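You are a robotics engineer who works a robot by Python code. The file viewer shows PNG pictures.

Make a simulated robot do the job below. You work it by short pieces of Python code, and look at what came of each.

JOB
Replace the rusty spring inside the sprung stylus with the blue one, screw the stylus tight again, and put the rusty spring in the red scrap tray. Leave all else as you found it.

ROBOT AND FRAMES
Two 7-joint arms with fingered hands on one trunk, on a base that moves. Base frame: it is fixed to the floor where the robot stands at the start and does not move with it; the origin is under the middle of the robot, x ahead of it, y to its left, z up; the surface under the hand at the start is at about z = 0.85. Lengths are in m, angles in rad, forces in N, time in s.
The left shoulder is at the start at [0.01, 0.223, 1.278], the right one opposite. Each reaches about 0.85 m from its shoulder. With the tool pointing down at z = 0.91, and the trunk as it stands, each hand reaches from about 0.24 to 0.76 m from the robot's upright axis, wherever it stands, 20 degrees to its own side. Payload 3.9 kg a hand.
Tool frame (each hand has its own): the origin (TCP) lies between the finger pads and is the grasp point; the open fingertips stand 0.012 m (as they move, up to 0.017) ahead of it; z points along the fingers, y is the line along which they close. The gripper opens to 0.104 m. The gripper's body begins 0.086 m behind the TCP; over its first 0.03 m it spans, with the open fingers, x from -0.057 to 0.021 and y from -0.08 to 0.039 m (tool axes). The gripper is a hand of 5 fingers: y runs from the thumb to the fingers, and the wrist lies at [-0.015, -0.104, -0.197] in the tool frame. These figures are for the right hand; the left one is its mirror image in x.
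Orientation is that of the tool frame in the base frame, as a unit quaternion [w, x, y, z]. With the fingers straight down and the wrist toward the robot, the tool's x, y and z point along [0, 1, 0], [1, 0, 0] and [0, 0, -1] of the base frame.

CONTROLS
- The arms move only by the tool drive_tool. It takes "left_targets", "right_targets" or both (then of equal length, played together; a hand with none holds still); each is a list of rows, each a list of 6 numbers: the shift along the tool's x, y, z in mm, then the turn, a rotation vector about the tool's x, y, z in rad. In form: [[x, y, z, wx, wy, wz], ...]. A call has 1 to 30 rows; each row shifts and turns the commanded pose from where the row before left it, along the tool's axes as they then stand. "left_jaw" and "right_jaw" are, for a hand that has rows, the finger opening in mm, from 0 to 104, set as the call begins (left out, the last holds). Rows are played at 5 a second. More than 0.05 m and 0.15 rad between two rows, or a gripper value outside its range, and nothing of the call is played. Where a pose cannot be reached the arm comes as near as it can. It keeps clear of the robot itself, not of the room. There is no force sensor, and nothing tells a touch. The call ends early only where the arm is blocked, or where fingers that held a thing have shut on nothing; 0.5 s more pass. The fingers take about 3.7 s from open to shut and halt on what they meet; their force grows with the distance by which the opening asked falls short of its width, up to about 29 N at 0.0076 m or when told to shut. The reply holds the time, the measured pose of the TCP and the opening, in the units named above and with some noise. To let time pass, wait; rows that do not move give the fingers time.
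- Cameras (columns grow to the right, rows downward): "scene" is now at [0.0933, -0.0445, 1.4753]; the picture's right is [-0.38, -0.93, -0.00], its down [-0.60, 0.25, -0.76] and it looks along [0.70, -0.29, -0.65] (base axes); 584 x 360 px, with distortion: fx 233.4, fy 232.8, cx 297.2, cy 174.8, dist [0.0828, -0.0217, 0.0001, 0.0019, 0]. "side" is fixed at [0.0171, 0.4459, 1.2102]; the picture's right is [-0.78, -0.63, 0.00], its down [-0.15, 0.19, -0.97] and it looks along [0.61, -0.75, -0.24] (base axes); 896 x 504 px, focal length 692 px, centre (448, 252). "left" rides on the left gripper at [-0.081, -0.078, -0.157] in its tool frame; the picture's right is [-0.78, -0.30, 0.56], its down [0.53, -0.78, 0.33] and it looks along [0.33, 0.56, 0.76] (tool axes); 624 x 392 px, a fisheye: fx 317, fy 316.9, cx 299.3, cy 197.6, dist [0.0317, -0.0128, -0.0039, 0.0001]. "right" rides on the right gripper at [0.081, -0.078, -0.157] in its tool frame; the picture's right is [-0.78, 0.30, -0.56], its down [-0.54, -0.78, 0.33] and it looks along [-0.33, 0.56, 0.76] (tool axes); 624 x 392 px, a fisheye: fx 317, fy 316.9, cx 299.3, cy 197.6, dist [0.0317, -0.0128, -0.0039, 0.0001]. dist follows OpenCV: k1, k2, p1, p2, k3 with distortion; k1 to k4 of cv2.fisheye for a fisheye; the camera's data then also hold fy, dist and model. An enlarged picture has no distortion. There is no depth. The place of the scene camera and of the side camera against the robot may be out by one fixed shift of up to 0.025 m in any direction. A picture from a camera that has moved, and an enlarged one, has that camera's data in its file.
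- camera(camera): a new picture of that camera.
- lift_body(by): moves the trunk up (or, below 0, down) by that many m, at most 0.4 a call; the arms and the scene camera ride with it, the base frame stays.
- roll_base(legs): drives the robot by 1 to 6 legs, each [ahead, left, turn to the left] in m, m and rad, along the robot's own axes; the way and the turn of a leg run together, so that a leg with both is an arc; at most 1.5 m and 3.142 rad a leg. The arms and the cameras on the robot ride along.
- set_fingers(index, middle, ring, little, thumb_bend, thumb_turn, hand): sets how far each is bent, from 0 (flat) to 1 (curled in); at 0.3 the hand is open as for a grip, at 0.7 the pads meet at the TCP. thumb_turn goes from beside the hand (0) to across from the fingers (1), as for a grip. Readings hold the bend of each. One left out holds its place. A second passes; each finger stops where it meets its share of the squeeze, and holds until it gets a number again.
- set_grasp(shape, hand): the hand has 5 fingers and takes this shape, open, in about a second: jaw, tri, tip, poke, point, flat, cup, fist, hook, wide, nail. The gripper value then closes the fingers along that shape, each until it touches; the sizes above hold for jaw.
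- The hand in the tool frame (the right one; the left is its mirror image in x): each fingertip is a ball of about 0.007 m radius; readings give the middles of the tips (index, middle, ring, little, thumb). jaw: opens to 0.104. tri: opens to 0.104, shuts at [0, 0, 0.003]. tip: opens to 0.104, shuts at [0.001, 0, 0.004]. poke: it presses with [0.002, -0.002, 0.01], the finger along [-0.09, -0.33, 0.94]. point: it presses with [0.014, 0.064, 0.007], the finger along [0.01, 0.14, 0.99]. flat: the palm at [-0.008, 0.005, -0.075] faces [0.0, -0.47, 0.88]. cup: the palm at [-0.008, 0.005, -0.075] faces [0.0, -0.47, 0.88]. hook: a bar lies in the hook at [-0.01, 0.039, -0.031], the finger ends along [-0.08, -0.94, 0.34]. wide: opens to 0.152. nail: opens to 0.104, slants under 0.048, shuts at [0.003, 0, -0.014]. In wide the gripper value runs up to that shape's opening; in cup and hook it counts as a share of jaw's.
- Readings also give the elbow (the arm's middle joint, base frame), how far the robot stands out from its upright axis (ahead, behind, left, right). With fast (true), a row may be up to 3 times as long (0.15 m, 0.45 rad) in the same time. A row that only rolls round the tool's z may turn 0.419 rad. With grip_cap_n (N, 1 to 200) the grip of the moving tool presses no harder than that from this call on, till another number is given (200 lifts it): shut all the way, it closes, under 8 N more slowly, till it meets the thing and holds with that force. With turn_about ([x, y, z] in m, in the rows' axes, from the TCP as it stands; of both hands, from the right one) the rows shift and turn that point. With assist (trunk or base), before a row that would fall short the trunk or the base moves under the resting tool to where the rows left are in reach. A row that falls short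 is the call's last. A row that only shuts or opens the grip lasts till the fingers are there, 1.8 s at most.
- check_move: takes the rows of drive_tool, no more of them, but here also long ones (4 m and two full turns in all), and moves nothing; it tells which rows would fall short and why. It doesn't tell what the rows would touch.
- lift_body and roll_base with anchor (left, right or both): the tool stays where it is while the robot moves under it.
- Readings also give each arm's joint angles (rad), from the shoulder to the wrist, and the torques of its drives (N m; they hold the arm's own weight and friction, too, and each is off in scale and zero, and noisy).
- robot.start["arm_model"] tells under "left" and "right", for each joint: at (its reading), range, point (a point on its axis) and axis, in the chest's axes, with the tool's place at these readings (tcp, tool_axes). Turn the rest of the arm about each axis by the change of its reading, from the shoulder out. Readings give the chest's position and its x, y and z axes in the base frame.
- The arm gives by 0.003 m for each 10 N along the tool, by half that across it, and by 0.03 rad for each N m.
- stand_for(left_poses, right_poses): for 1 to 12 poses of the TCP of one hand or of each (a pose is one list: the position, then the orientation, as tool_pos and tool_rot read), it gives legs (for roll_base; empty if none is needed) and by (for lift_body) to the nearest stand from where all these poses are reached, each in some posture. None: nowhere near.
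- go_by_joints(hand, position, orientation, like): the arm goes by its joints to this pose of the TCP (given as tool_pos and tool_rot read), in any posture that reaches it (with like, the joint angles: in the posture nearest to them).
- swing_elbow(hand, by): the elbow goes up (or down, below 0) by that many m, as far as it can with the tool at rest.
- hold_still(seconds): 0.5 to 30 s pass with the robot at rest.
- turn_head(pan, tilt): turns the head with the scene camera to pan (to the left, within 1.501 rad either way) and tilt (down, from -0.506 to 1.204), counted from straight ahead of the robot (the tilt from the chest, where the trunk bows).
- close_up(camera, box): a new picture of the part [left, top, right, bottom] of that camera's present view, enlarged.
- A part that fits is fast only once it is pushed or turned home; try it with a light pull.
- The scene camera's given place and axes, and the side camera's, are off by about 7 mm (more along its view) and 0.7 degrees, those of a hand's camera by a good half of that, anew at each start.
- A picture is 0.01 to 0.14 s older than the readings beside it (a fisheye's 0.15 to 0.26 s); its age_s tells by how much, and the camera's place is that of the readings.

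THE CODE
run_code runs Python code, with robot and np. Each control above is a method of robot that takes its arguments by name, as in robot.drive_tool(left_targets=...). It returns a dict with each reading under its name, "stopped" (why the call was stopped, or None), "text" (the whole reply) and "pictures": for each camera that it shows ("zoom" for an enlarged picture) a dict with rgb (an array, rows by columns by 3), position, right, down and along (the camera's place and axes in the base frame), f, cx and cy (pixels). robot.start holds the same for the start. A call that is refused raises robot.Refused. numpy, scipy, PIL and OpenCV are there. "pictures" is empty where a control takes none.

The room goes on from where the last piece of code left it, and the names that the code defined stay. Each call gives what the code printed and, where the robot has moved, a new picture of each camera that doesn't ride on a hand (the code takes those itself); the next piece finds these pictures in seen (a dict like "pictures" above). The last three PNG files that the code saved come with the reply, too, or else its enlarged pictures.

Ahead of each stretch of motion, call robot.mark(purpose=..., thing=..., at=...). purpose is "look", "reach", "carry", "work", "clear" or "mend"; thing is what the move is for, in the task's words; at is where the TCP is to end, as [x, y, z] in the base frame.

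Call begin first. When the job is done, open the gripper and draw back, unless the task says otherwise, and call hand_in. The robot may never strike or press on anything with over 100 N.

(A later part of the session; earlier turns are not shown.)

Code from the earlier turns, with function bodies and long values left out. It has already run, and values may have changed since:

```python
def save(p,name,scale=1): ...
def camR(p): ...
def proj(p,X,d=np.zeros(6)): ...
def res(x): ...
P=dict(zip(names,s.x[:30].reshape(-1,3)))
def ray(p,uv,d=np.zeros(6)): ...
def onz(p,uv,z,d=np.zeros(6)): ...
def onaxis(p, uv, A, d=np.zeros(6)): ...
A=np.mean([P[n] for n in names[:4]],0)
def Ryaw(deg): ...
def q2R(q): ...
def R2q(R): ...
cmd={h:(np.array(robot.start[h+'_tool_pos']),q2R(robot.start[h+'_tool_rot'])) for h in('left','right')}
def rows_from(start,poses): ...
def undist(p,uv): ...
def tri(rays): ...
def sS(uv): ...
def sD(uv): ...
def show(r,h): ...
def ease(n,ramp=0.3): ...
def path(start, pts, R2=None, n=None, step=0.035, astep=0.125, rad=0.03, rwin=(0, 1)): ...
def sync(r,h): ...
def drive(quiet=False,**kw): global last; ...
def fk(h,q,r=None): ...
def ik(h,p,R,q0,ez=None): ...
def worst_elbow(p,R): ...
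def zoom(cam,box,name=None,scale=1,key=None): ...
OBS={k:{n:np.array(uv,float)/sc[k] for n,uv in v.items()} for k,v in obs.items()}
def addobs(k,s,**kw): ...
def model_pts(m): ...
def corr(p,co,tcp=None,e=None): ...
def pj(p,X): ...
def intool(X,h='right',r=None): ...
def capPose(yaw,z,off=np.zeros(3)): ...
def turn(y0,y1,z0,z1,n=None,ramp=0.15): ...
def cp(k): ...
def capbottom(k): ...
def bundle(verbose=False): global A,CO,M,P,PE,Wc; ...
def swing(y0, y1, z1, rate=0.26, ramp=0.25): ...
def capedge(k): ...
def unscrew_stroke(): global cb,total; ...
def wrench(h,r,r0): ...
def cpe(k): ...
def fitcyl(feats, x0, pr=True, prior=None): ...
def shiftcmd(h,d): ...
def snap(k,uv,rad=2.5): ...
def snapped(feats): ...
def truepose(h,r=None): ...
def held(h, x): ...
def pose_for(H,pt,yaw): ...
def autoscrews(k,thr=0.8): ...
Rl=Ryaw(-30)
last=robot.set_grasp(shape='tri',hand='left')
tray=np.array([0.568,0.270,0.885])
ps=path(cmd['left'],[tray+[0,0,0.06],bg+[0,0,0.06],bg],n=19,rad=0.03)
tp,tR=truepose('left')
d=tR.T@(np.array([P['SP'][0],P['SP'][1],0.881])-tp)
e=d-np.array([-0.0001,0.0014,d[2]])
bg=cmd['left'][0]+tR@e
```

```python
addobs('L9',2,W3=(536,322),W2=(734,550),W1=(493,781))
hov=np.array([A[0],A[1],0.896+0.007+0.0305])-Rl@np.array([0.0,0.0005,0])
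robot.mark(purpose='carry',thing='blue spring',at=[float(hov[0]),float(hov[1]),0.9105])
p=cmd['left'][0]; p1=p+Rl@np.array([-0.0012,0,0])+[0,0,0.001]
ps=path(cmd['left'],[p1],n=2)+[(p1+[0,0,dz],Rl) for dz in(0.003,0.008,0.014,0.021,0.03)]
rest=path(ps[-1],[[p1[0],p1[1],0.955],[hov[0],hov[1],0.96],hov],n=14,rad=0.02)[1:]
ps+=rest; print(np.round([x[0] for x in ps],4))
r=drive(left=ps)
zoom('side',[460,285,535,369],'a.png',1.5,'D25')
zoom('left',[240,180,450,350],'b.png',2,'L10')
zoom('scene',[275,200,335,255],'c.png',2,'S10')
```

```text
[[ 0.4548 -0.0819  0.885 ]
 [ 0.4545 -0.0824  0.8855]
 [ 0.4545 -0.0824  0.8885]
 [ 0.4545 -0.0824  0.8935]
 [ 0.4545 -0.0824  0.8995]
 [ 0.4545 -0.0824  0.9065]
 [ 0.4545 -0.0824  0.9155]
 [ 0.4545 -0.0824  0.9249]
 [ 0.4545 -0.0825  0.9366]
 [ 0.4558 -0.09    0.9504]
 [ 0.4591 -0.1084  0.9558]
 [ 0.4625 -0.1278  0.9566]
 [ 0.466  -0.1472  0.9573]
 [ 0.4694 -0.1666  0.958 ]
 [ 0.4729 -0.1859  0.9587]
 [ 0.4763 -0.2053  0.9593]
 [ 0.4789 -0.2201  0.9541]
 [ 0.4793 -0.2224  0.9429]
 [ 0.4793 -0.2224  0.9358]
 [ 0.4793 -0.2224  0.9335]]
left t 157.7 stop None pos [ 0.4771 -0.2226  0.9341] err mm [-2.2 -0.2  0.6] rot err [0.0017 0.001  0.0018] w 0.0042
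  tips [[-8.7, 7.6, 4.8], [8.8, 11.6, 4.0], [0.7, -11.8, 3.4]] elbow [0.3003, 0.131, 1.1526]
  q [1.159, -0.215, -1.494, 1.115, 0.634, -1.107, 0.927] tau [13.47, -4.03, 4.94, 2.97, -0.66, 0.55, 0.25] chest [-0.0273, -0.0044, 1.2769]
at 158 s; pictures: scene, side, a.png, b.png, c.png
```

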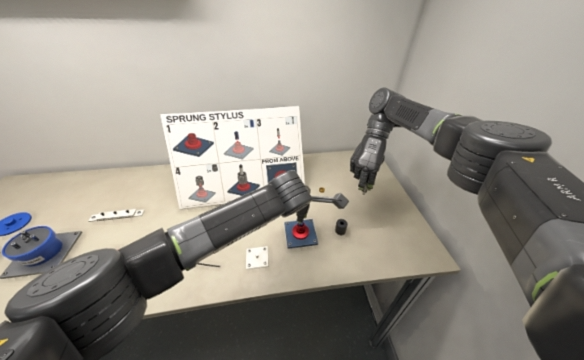

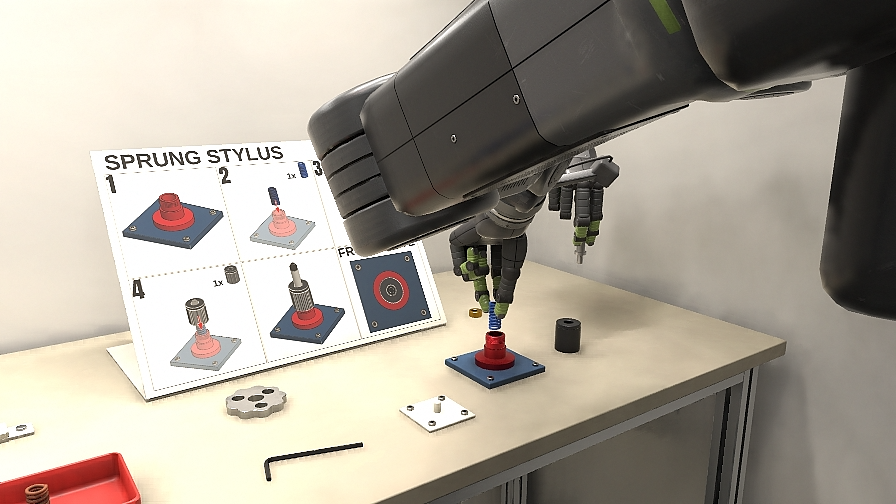

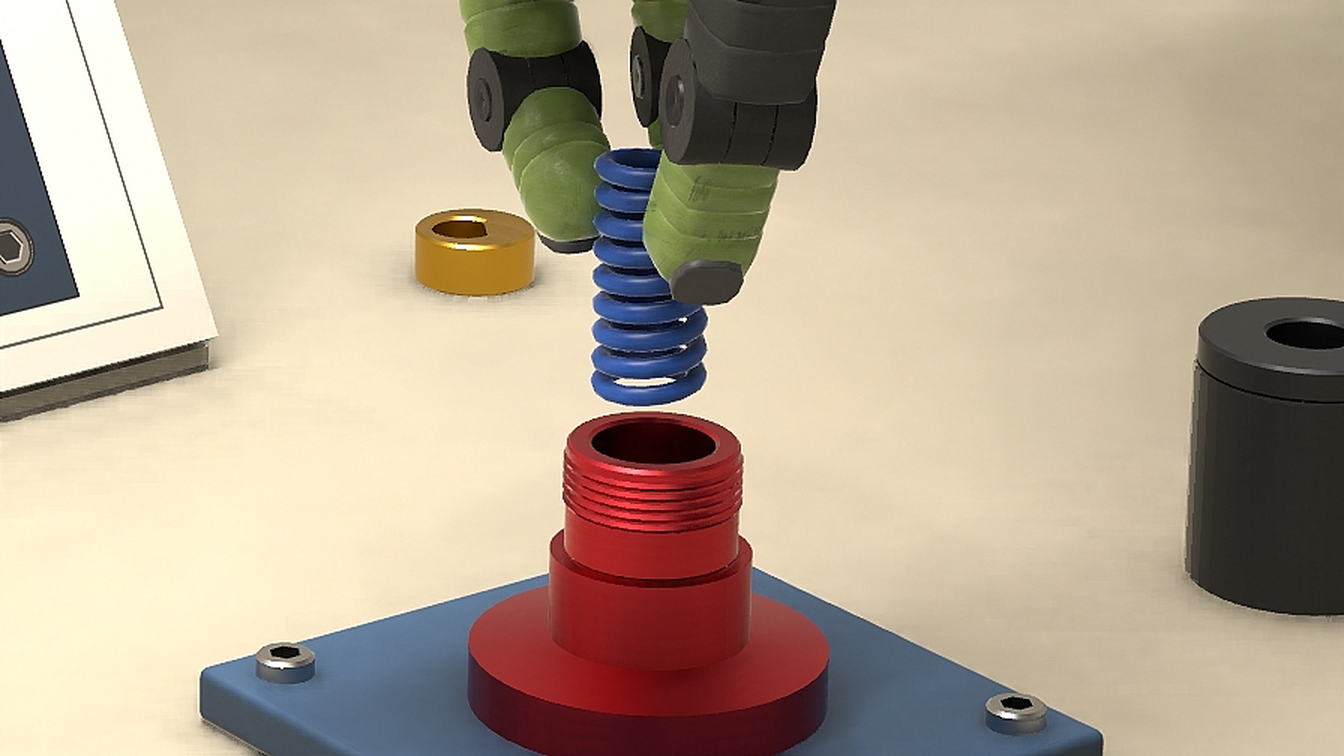

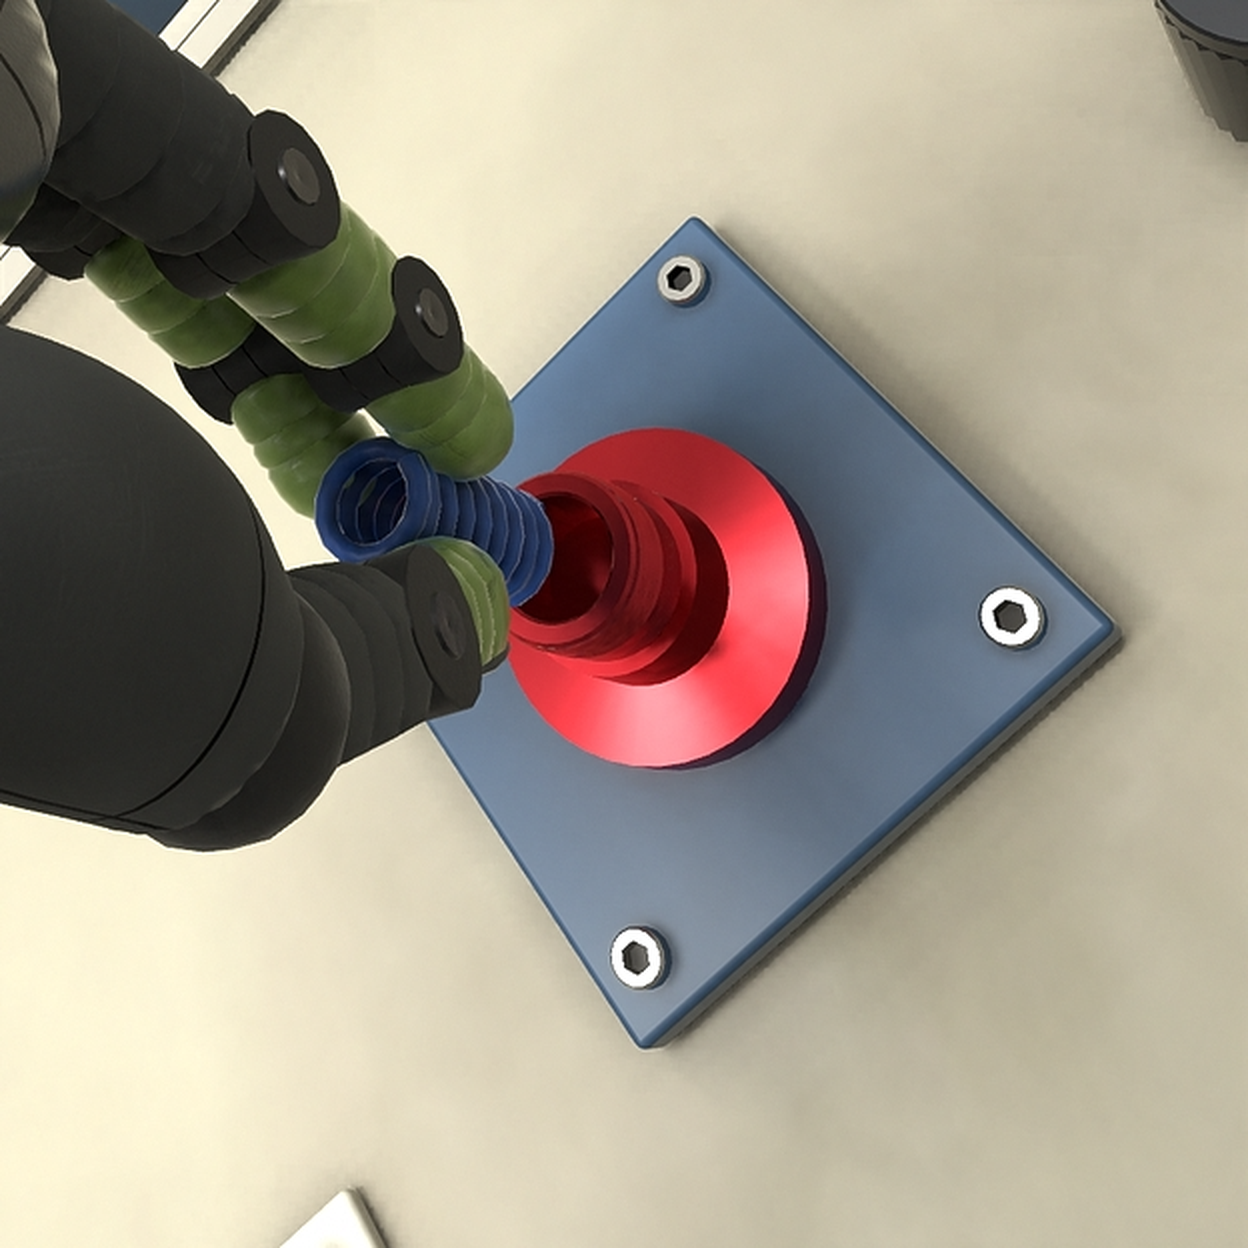

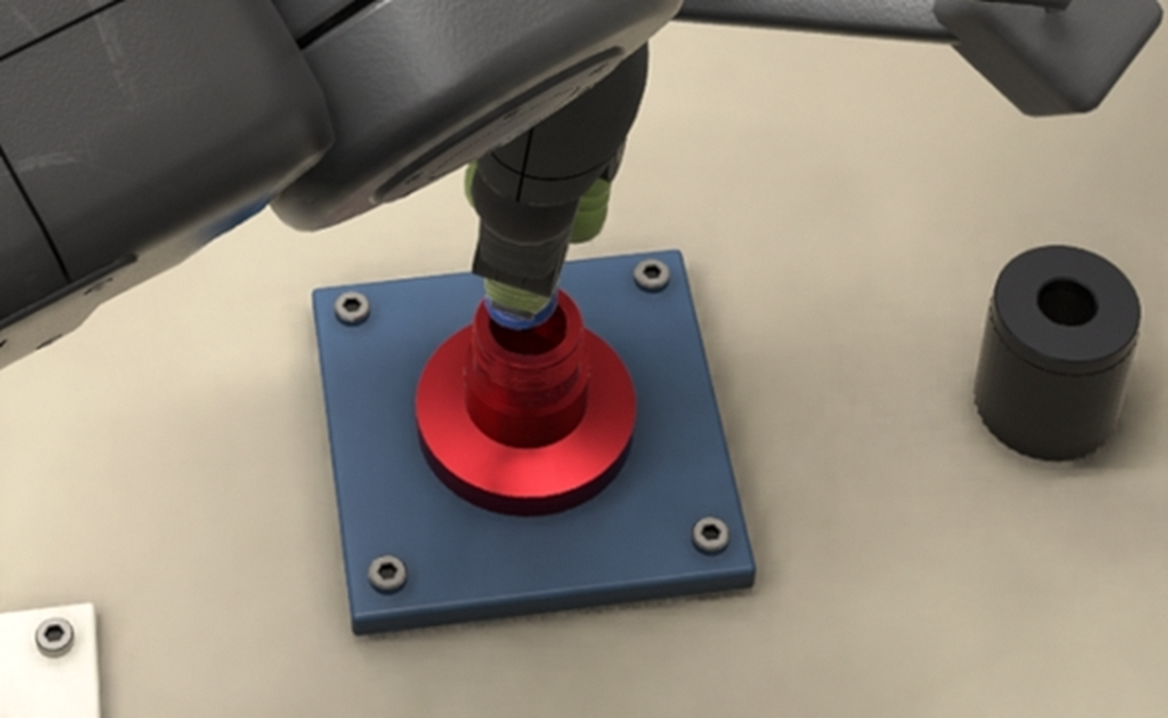

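```python
autoscrews('L10'); autoscrews('S10'); bundle()
xb=fitcyl(snapped([('D25',1.5,'c',0,.0087,[(591,440),(716,443),(653,419),(653,464),(610,457),(697,458)]),('L10',2,'c',0,.0087,[(560,492),(600,510),(614,560),(595,608),(555,625)])])+[('D25',1.5,'s',0,.0138,[(550,560),(549,630),(752,565),(750,630)]),('S10',2,'s',0,.0138,[(466,395),(588,395)])],[.48,-.2226,.896,0,0])
xs=fitcyl([('D25',1.5,'s',0,.0079,[(594,166),(594,195),(593,222),(593,249),(593,276),(593,302),(592,329),(591,356),(591,382),(707,320),(707,347),(706,375)]),('D25',1.5,'c',-.0012,.0071,[(645,406)]),
 ('L10',2,'c',.0325,.0078,[(315,510),(325,470),(380,437),(345,560)]),('L10',2,'s',0,.0079,[(490,477),(510,485),(530,494),(515,606),(395,436),(350,562)]),('L10',2,'c',-.0005,.0078,[(553,548)]),('S10',2,'s',0,.0079,[(485,299),(557,299)])],[.48,-.2227,.904,0,0])
print(truepose('left')[0]-cmd['left'][0])
```

```text
L10 {'B1': [317.6, 479.1], 'B2': [504.6, 308.2], 'B3': [339.5, 139.1]}
S10 {'B1': [193.8, 285.4], 'B2': [355.4, 266.1], 'B3': [326.2, 135.8], 'B4': [176.0, 152.3], 'W3': [27.1, 316.5]}
{('left', 150.9): [-0.6, 0.3, -0.3, 0.2, 0.1, 0.2], ('left', 153.4): [0.5, -1.4, 0.2, -0.5, -0.1, 0.1], ('left', 157.7): [0.1, 0.4, 2.8, 0.3, -0.6, -0.3], ('scene', 157.7): [0.0, 0.0, -0.1, -0.1, 0.3, 0.3]}
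cost 160.1 M [ 0.4798 -0.2226  0.8604 -0.2565  0.036   0.4548 -0.0815  0.8563 -0.2571  0.021   0.9633  0.4549 -0.0815  0.8867] sd [0.0002 0.0002 0.0004]
fit [ 0.4794 -0.2225  0.8955] tilt deg [-0.7  0.3] res [-0.  -0.5  0.1 -0.1  0.1 -0.1  0.   0.4  0.   0.2  0.2  0.2  0.   0.1  0.1  0.   0. ]
fit [ 0.48   -0.2212  0.9055] tilt deg [ 0.4 -0.2] res [ 0.  -0.1  0.  -0.1 -0.1 -0.2 -0.1 -0.1 -0.1 -0.   0.1  0.   0.9  0.2  0.2 -0.4 -0.2 -0.1  0.  -0.  -1.4 -0.1 -0.4 -1.3  0.3 -0.4]
[-0.0021  0.0002  0.0034]
at 158 s; pictures: none, as the robot has not moved
```

```python
del OBS['L10']
zoom('side',[460,285,535,369],'a.png',1.5,'D25')
zoom('left',[240,180,450,350],None,2,'L10')
zoom('left',[285,210,365,290],'b.png',2,'L10z')
autoscrews('L10'); bundle(); print(truepose('left')[0]-cmd['left'][0])
```

```text
L10 {'B1': [317.7, 479.1], 'B2': [504.8, 308.1], 'B3': [339.4, 139.1]}
{('left', 150.9): [-0.6, 0.3, -0.3, 0.2, 0.1, 0.2], ('left', 153.4): [0.5, -1.4, 0.2, -0.5, -0.1, 0.1], ('scene', 157.7): [0.0, 0.0, -0.1, -0.1, 0.3, 0.3], ('left', 157.7): [0.1, 0.4, 2.8, 0.3, -0.5, -0.5]}
cost 159.7 M [ 0.4798 -0.2226  0.8604 -0.2565  0.036   0.4548 -0.0815  0.8563 -0.2571  0.021   0.9633  0.4549 -0.0815  0.8867] sd [0.0002 0.0002 0.0004]
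[-0.0021  0.0002  0.0034]
at 158 s; pictures: a.png, b.png
```

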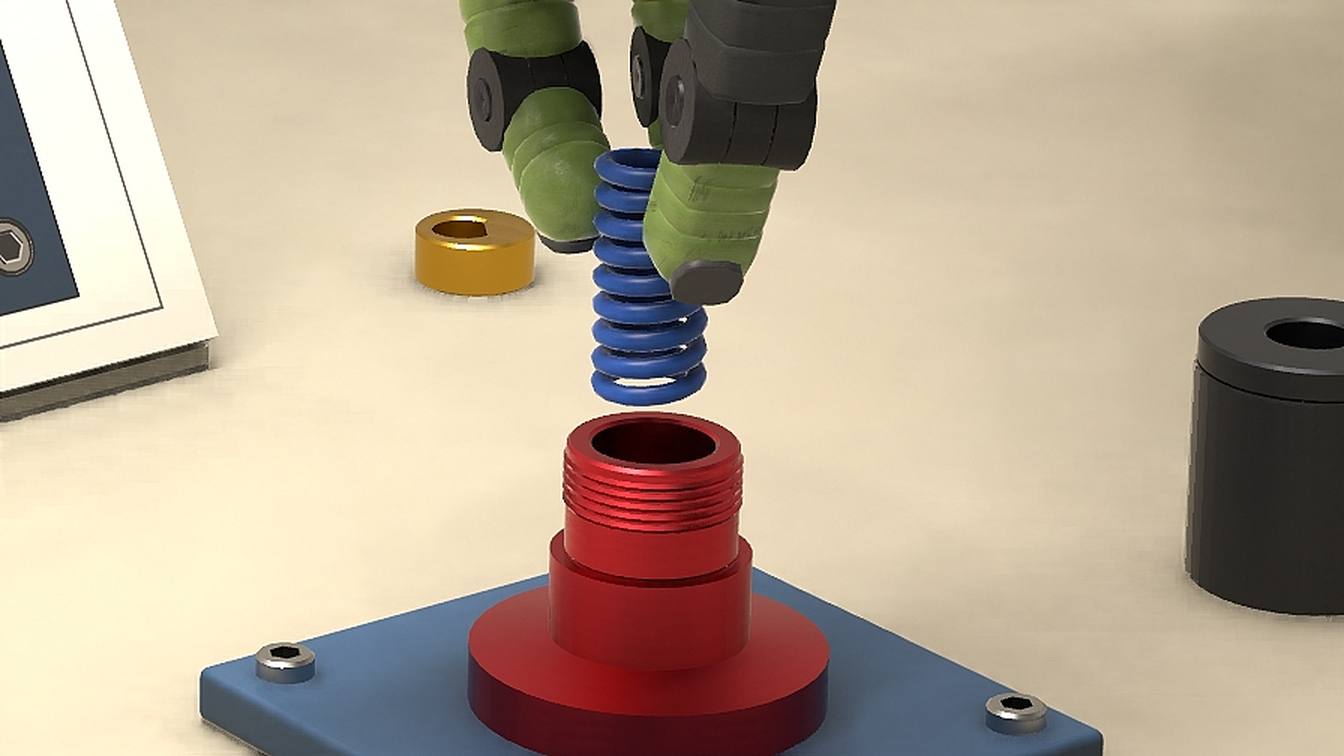

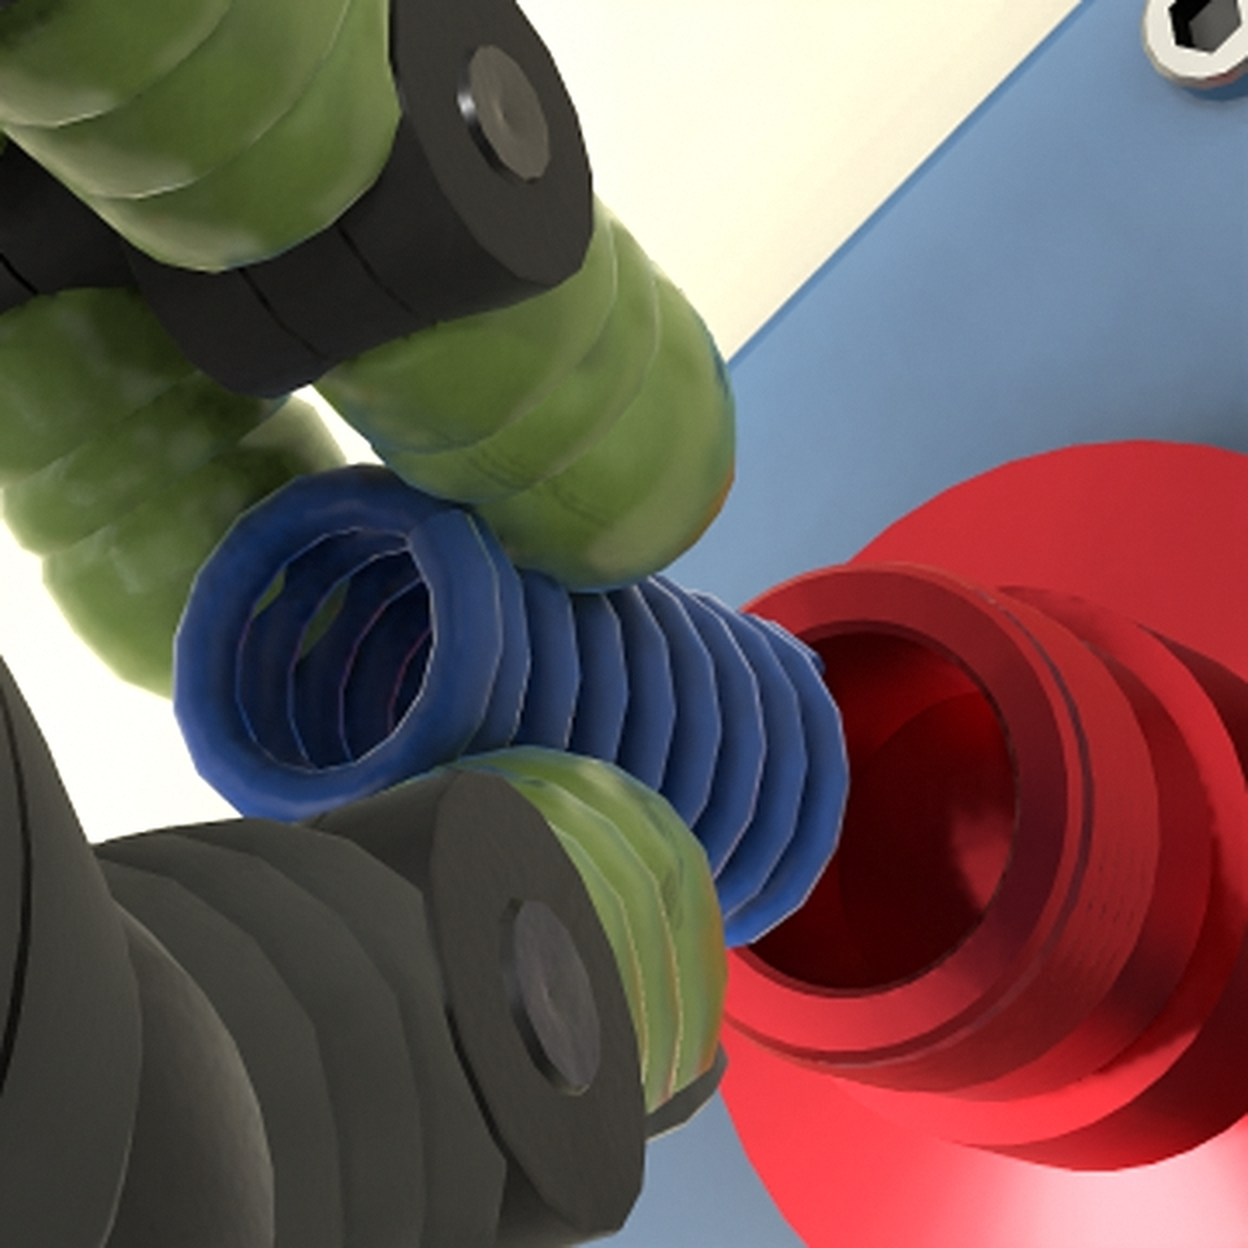

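```python
del OBS['L10']
p=cmd['left'][0]; p1=p+[-0.0003,-0.0014,-0.0045]
r=drive(left=path(cmd['left'],[p1],n=3)+[(p1,Rl)])
zoom('side',[460,285,535,369],'a.png',1.5,'D26')
zoom('left',[240,180,450,350],None,2,'L11')
zoom('left',[285,210,365,290],'b.png',2,'L11z')
zoom('scene',[283,208,319,240],'c.png',2,'S11')
autoscrews('L11'); bundle(); print(truepose('left')[0]-cmd['left'][0])
```

```text
left t 158.7 stop None pos [ 0.4778 -0.223   0.9285] err mm [-1.2  0.8 -0.5] rot err [0.     0.     0.0018] w 0.0029
  tips [[-8.7, 7.6, 4.8], [8.8, 11.6, 4.0], [1.0, -12.0, 4.4]] elbow [0.3006, 0.1312, 1.1494]
  q [1.152, -0.22, -1.497, 1.103, 0.628, -1.098, 0.925] tau [12.71, -4.52, 5.12, 2.65, -0.54, 0.7, 0.1] chest [-0.0274, -0.0045, 1.2769]
L11 {'B1': [305.5, 483.9], 'B2': [496.8, 309.2], 'B3': [329.7, 136.4]}
{('left', 150.9): [-0.7, 0.4, -0.1, 0.3, -0.0, 0.2], ('left', 153.4): [0.4, -1.3, 0.4, -0.4, -0.1, 0.1], ('scene', 157.7): [-0.0, 0.0, -0.0, -0.1, 0.3, 0.3], ('left', 158.7): [1.0, -0.2, 1.5, -0.0, -0.7, -0.5]}
cost 147.5 M [ 0.4798 -0.2226  0.8604 -0.2568  0.036   0.4548 -0.0815  0.8564 -0.2574  0.021   0.9633  0.455  -0.0815  0.8868] sd [0.0002 0.0002 0.0004]
[-0.0002  0.0006  0.001 ]
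at 159 s; pictures: scene, side, a.png, b.png, c.png
```

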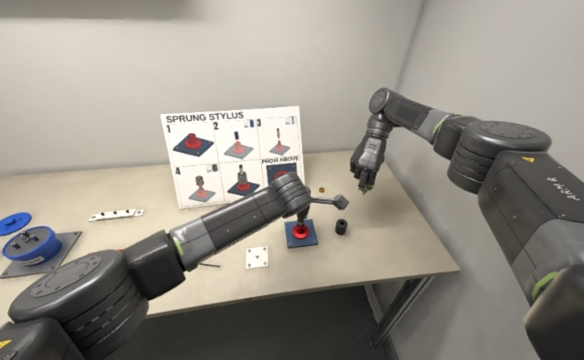

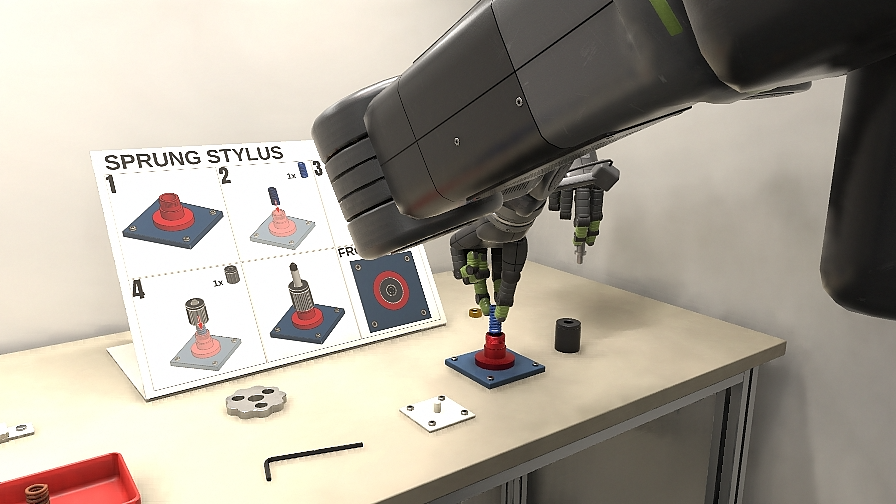

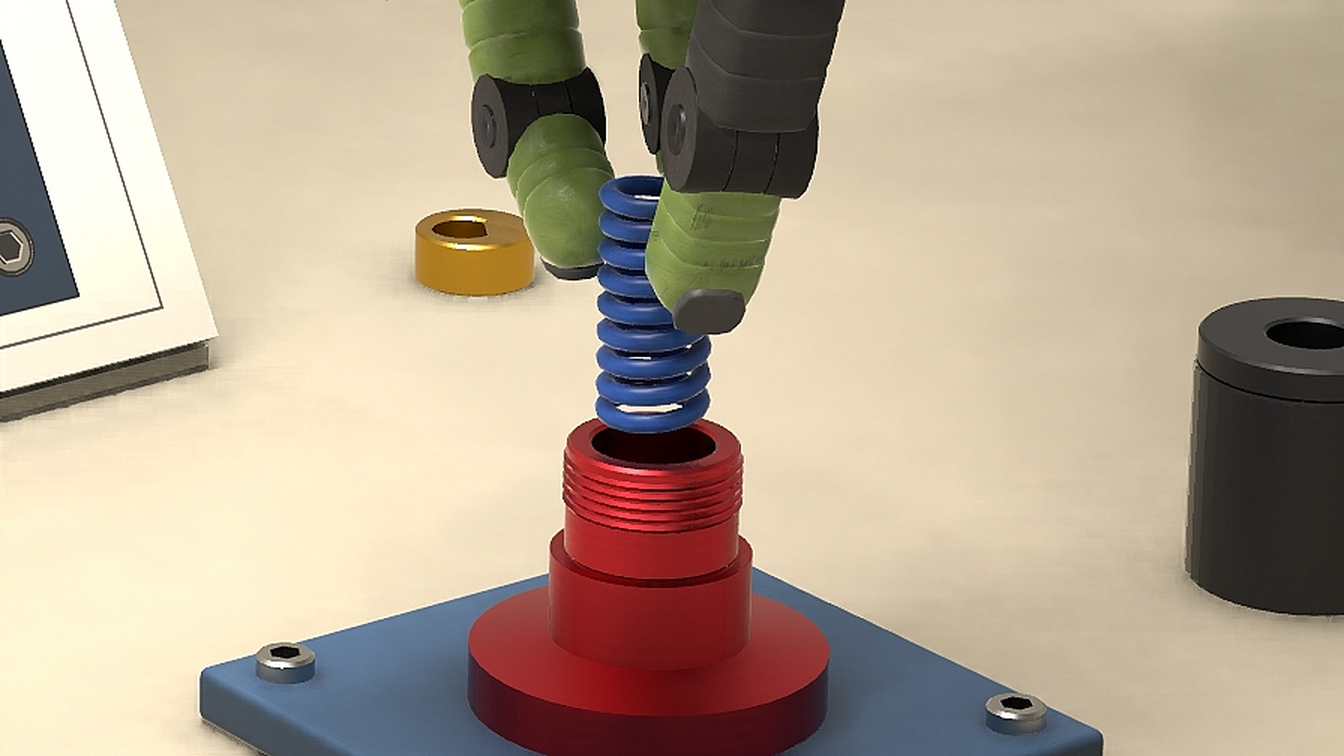

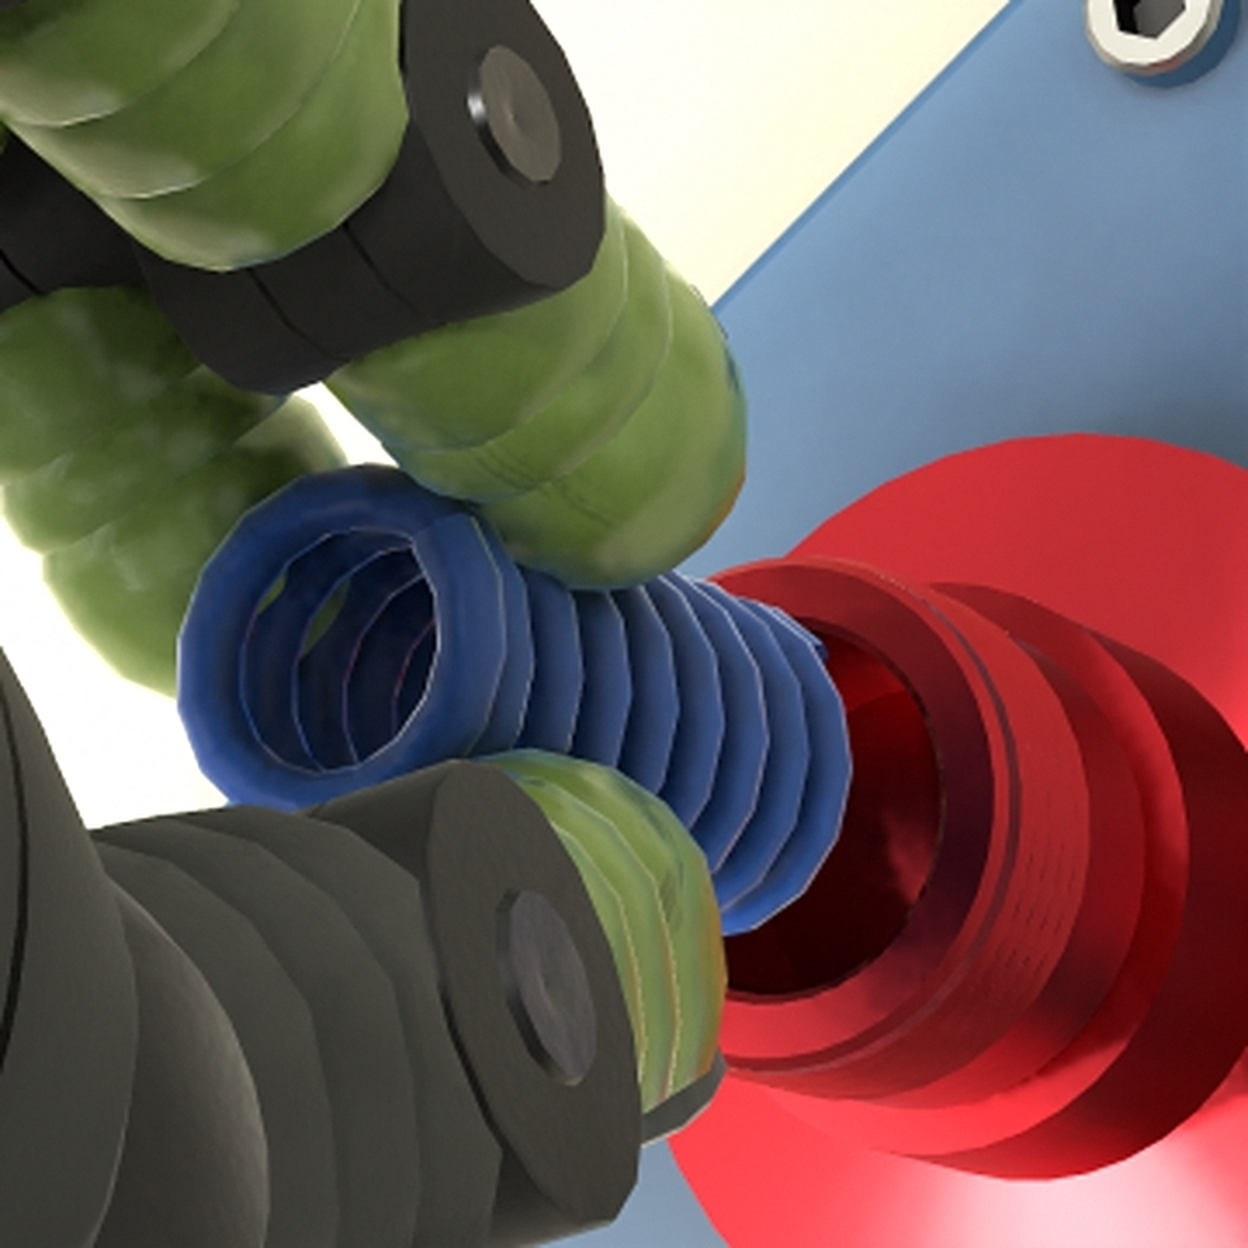

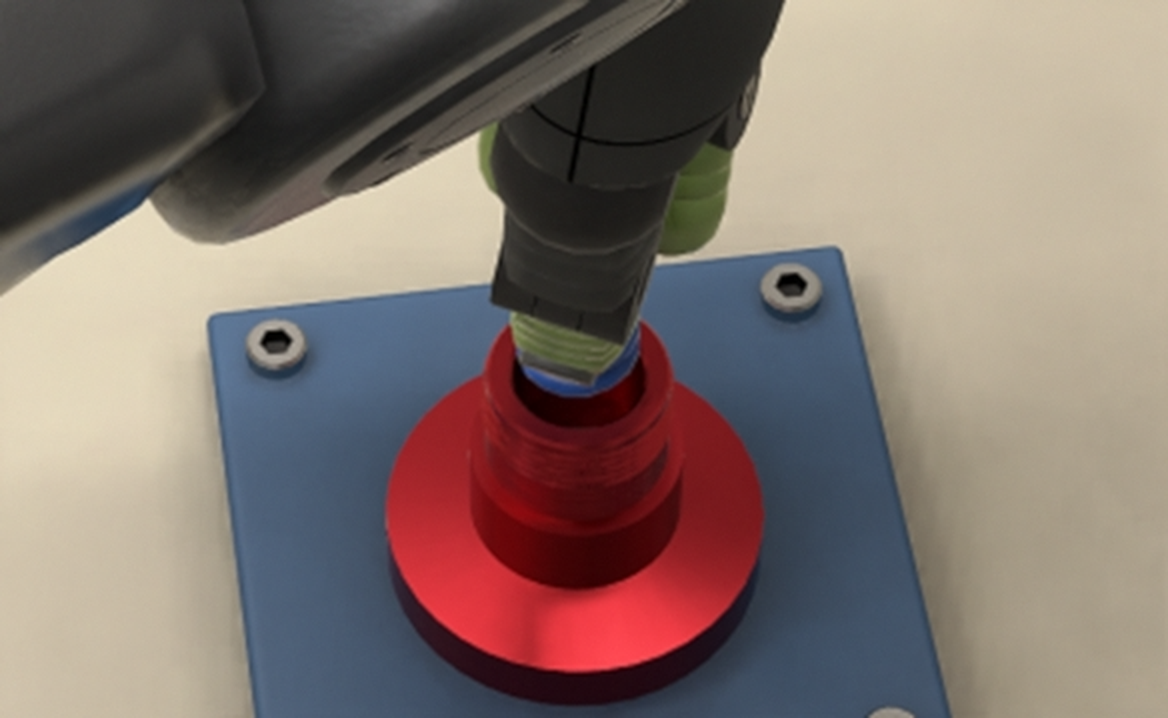

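```python
xb=fitcyl(snapped([('D26',1.5,'c',0,.0087,[(591,440),(716,443),(653,419),(610,457),(697,458)]),('L11z',2,'c',0,.0087,[(830,620),(900,672),(945,800),(915,915),(850,985),(770,1003)])])+[('D26',1.5,'s',0,.0138,[(550,560),(549,630),(752,565),(750,630)]),('S11',2,'s',0,.0138,[(471,500),(683,495)]),('S11',2,'c',0,.0087,[(512,375),(645,375)])],[.48,-.2226,.896,0,0])
xs=fitcyl([('D26',1.5,'s',0,.0079,[(599,194),(598,222),(598,249),(597,276),(597,303),(596,330),(596,356),(595,383),(595,409),(711,348),(710,375),(709,403)]),('D26',1.5,'c',-.0012,.0071,[(648,433)]),
 ('L11z',2,'c',.0312,.0078,[(178,690),(200,570),(270,490),(365,463),(215,788)]),('L11z',2,'s',0,.0079,[(675,572),(720,588),(770,604),(728,935)]),('L11z',2,'c',0,.0078,[(852,770),(835,850),(790,910)]),('S11',2,'s',0,.0079,[(517,352),(640,345)])],[.48,-.2227,.904,0,0])
print((xs-xb)[:3]*1000)
```

```text
fit [ 0.4794 -0.2225  0.8956] tilt deg [-1.   0.9] res [-0.  -0.5  0.2  0.1 -0.1  0.4  0.4  0.   0.   0.2  0.2  0.2  0.   0.1  0.1  0.3  0.2 -0.1 -0.2]
fit [ 0.4806 -0.2231  0.9008] tilt deg [-0.9  1.4] res [-0.   0.  -0.1 -0.  -0.1 -0.1 -0.1 -0.1 -0.2  0.  -0.  -0.   0.5  0.1  0.2  0.1  0.  -0.  -0.1 -0.   0.1 -0.7 -0.3 -0.   0.2  0.2 -0.2]
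[ 1.1344 -0.5597  5.2097]
at 159 s; pictures: none, as the robot has not moved
```

```python
r0=last
p=cmd['left'][0]; p1=p+[-0.0008,0.0003,-0.0015]
ps=[(p+(p1-p)*[.7,.7,.3],Rl),(p1,Rl)]+[(p1-[0,0,dz],Rl) for dz in(0.0015,0.003,0.005,0.007,0.009,0.010)]
r=drive(left=ps); print(wrench('left',r,r0))
zoom('side',[460,285,535,369],'a.png',1.5,'D27')
zoom('left',[285,210,365,290],'b.png',1.5,'L12z')
```

```text
left t 160.5 stop None pos [ 0.4759 -0.2231  0.9184] err mm [-2.3  0.4  0.9] rot err [0.0017 0.001  0.0018] w 0.0029
  tips [[-8.7, 7.6, 4.8], [8.8, 11.6, 4.0], [1.0, -12.0, 4.4]] elbow [0.2952, 0.1303, 1.1444]
  q [1.133, -0.223, -1.506, 1.084, 0.613, -1.077, 0.927] tau [12.85, -4.66, 5.52, 2.9, -0.64, 0.76, 0.13] chest [-0.0274, -0.0045, 1.2769]
[-0.02  0.02  1.04 -0.01 -0.01  0.02]
at 161 s; pictures: scene, side, a.png, b.png
```

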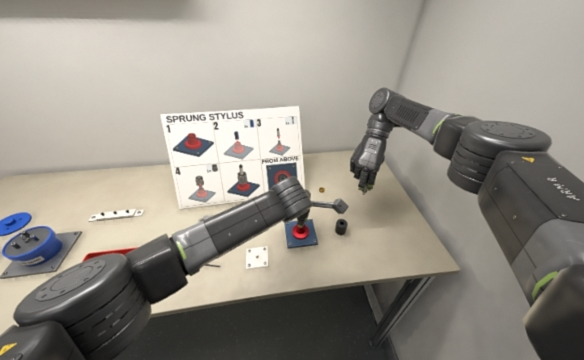

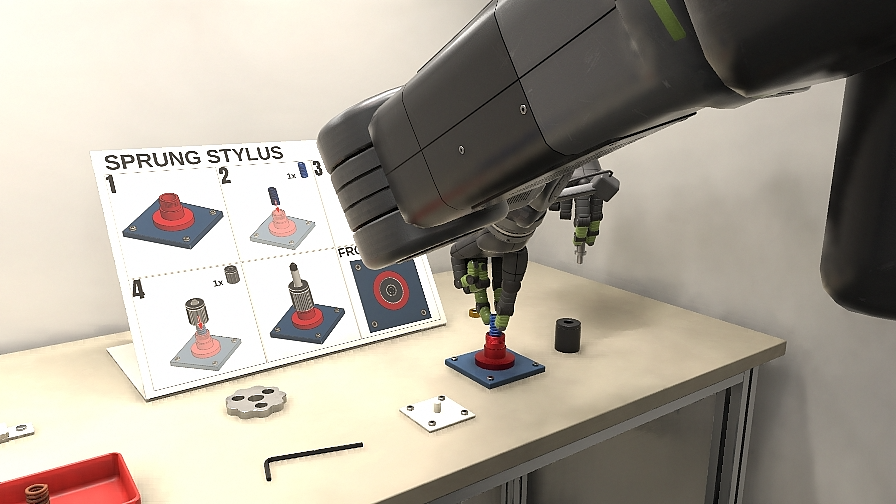

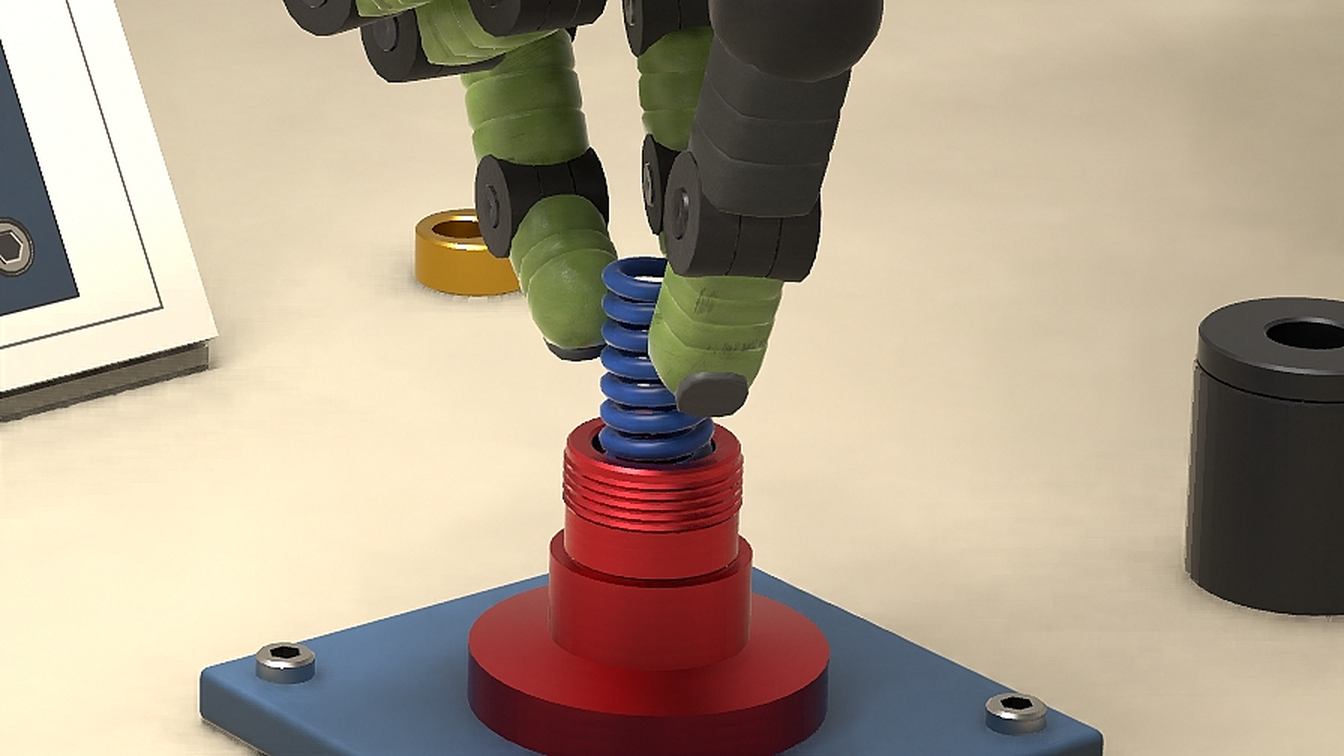

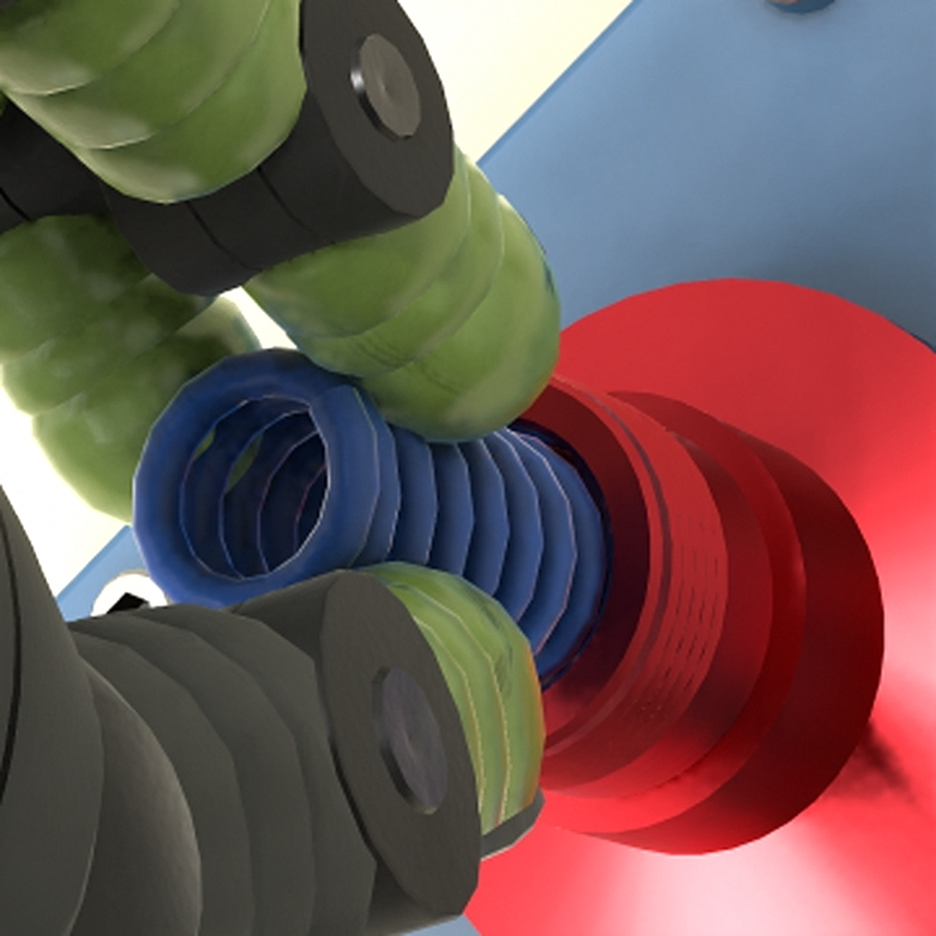

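```python
zt=onaxis(cpe('D27'),np.array((602,275))/1.5,A)[1]; zr=onaxis(cpe('D18'),np.array((595,441))/1.5,A)[1]; print(zt,zr)
p=cmd['left'][0]; p1=p+[0.0004,0.0001,zr-zt-0.001]
r=drive(left=path(cmd['left'],[p1],n=5)); print(wrench('left',r,r0))
zoom('side',[460,285,535,369],'c.png',1.0,'D28')
robot.mark(purpose='clear',thing='blue spring',at=[float(v) for v in p1])
r=drive(left=[cmd['left']],left_jaw=34,quiet=True)
zoom('side',[460,285,535,369],'a.png',1.5,'D29')
zoom('left',[240,180,450,350],None,2,'L13')
zoom('left',[285,210,365,290],'b.png',2,'L13z')
```

```text
0.9192639958143667 0.9118534093220697
left t 161.9 stop None pos [ 0.4773 -0.2237  0.9112] err mm [-1.3 -0.3  2.1] rot err [ 0.001  -0.0017 -0.0027] w 0.0029
  tips [[-8.7, 7.6, 4.8], [9.2, 12.0, 4.2], [1.5, -12.0, 3.4]] elbow [0.2955, 0.1295, 1.1413]
  q [1.119, -0.227, -1.511, 1.068, 0.602, -1.059, 0.925] tau [12.87, -3.83, 4.85, 2.13, -0.47, 0.55, 0.15] chest [-0.0276, -0.0044, 1.2769]
[ 0.36  0.49 -0.8  -0.04  0.05  0.05]
at 163 s; pictures: scene, side, c.png, a.png, b.png
```

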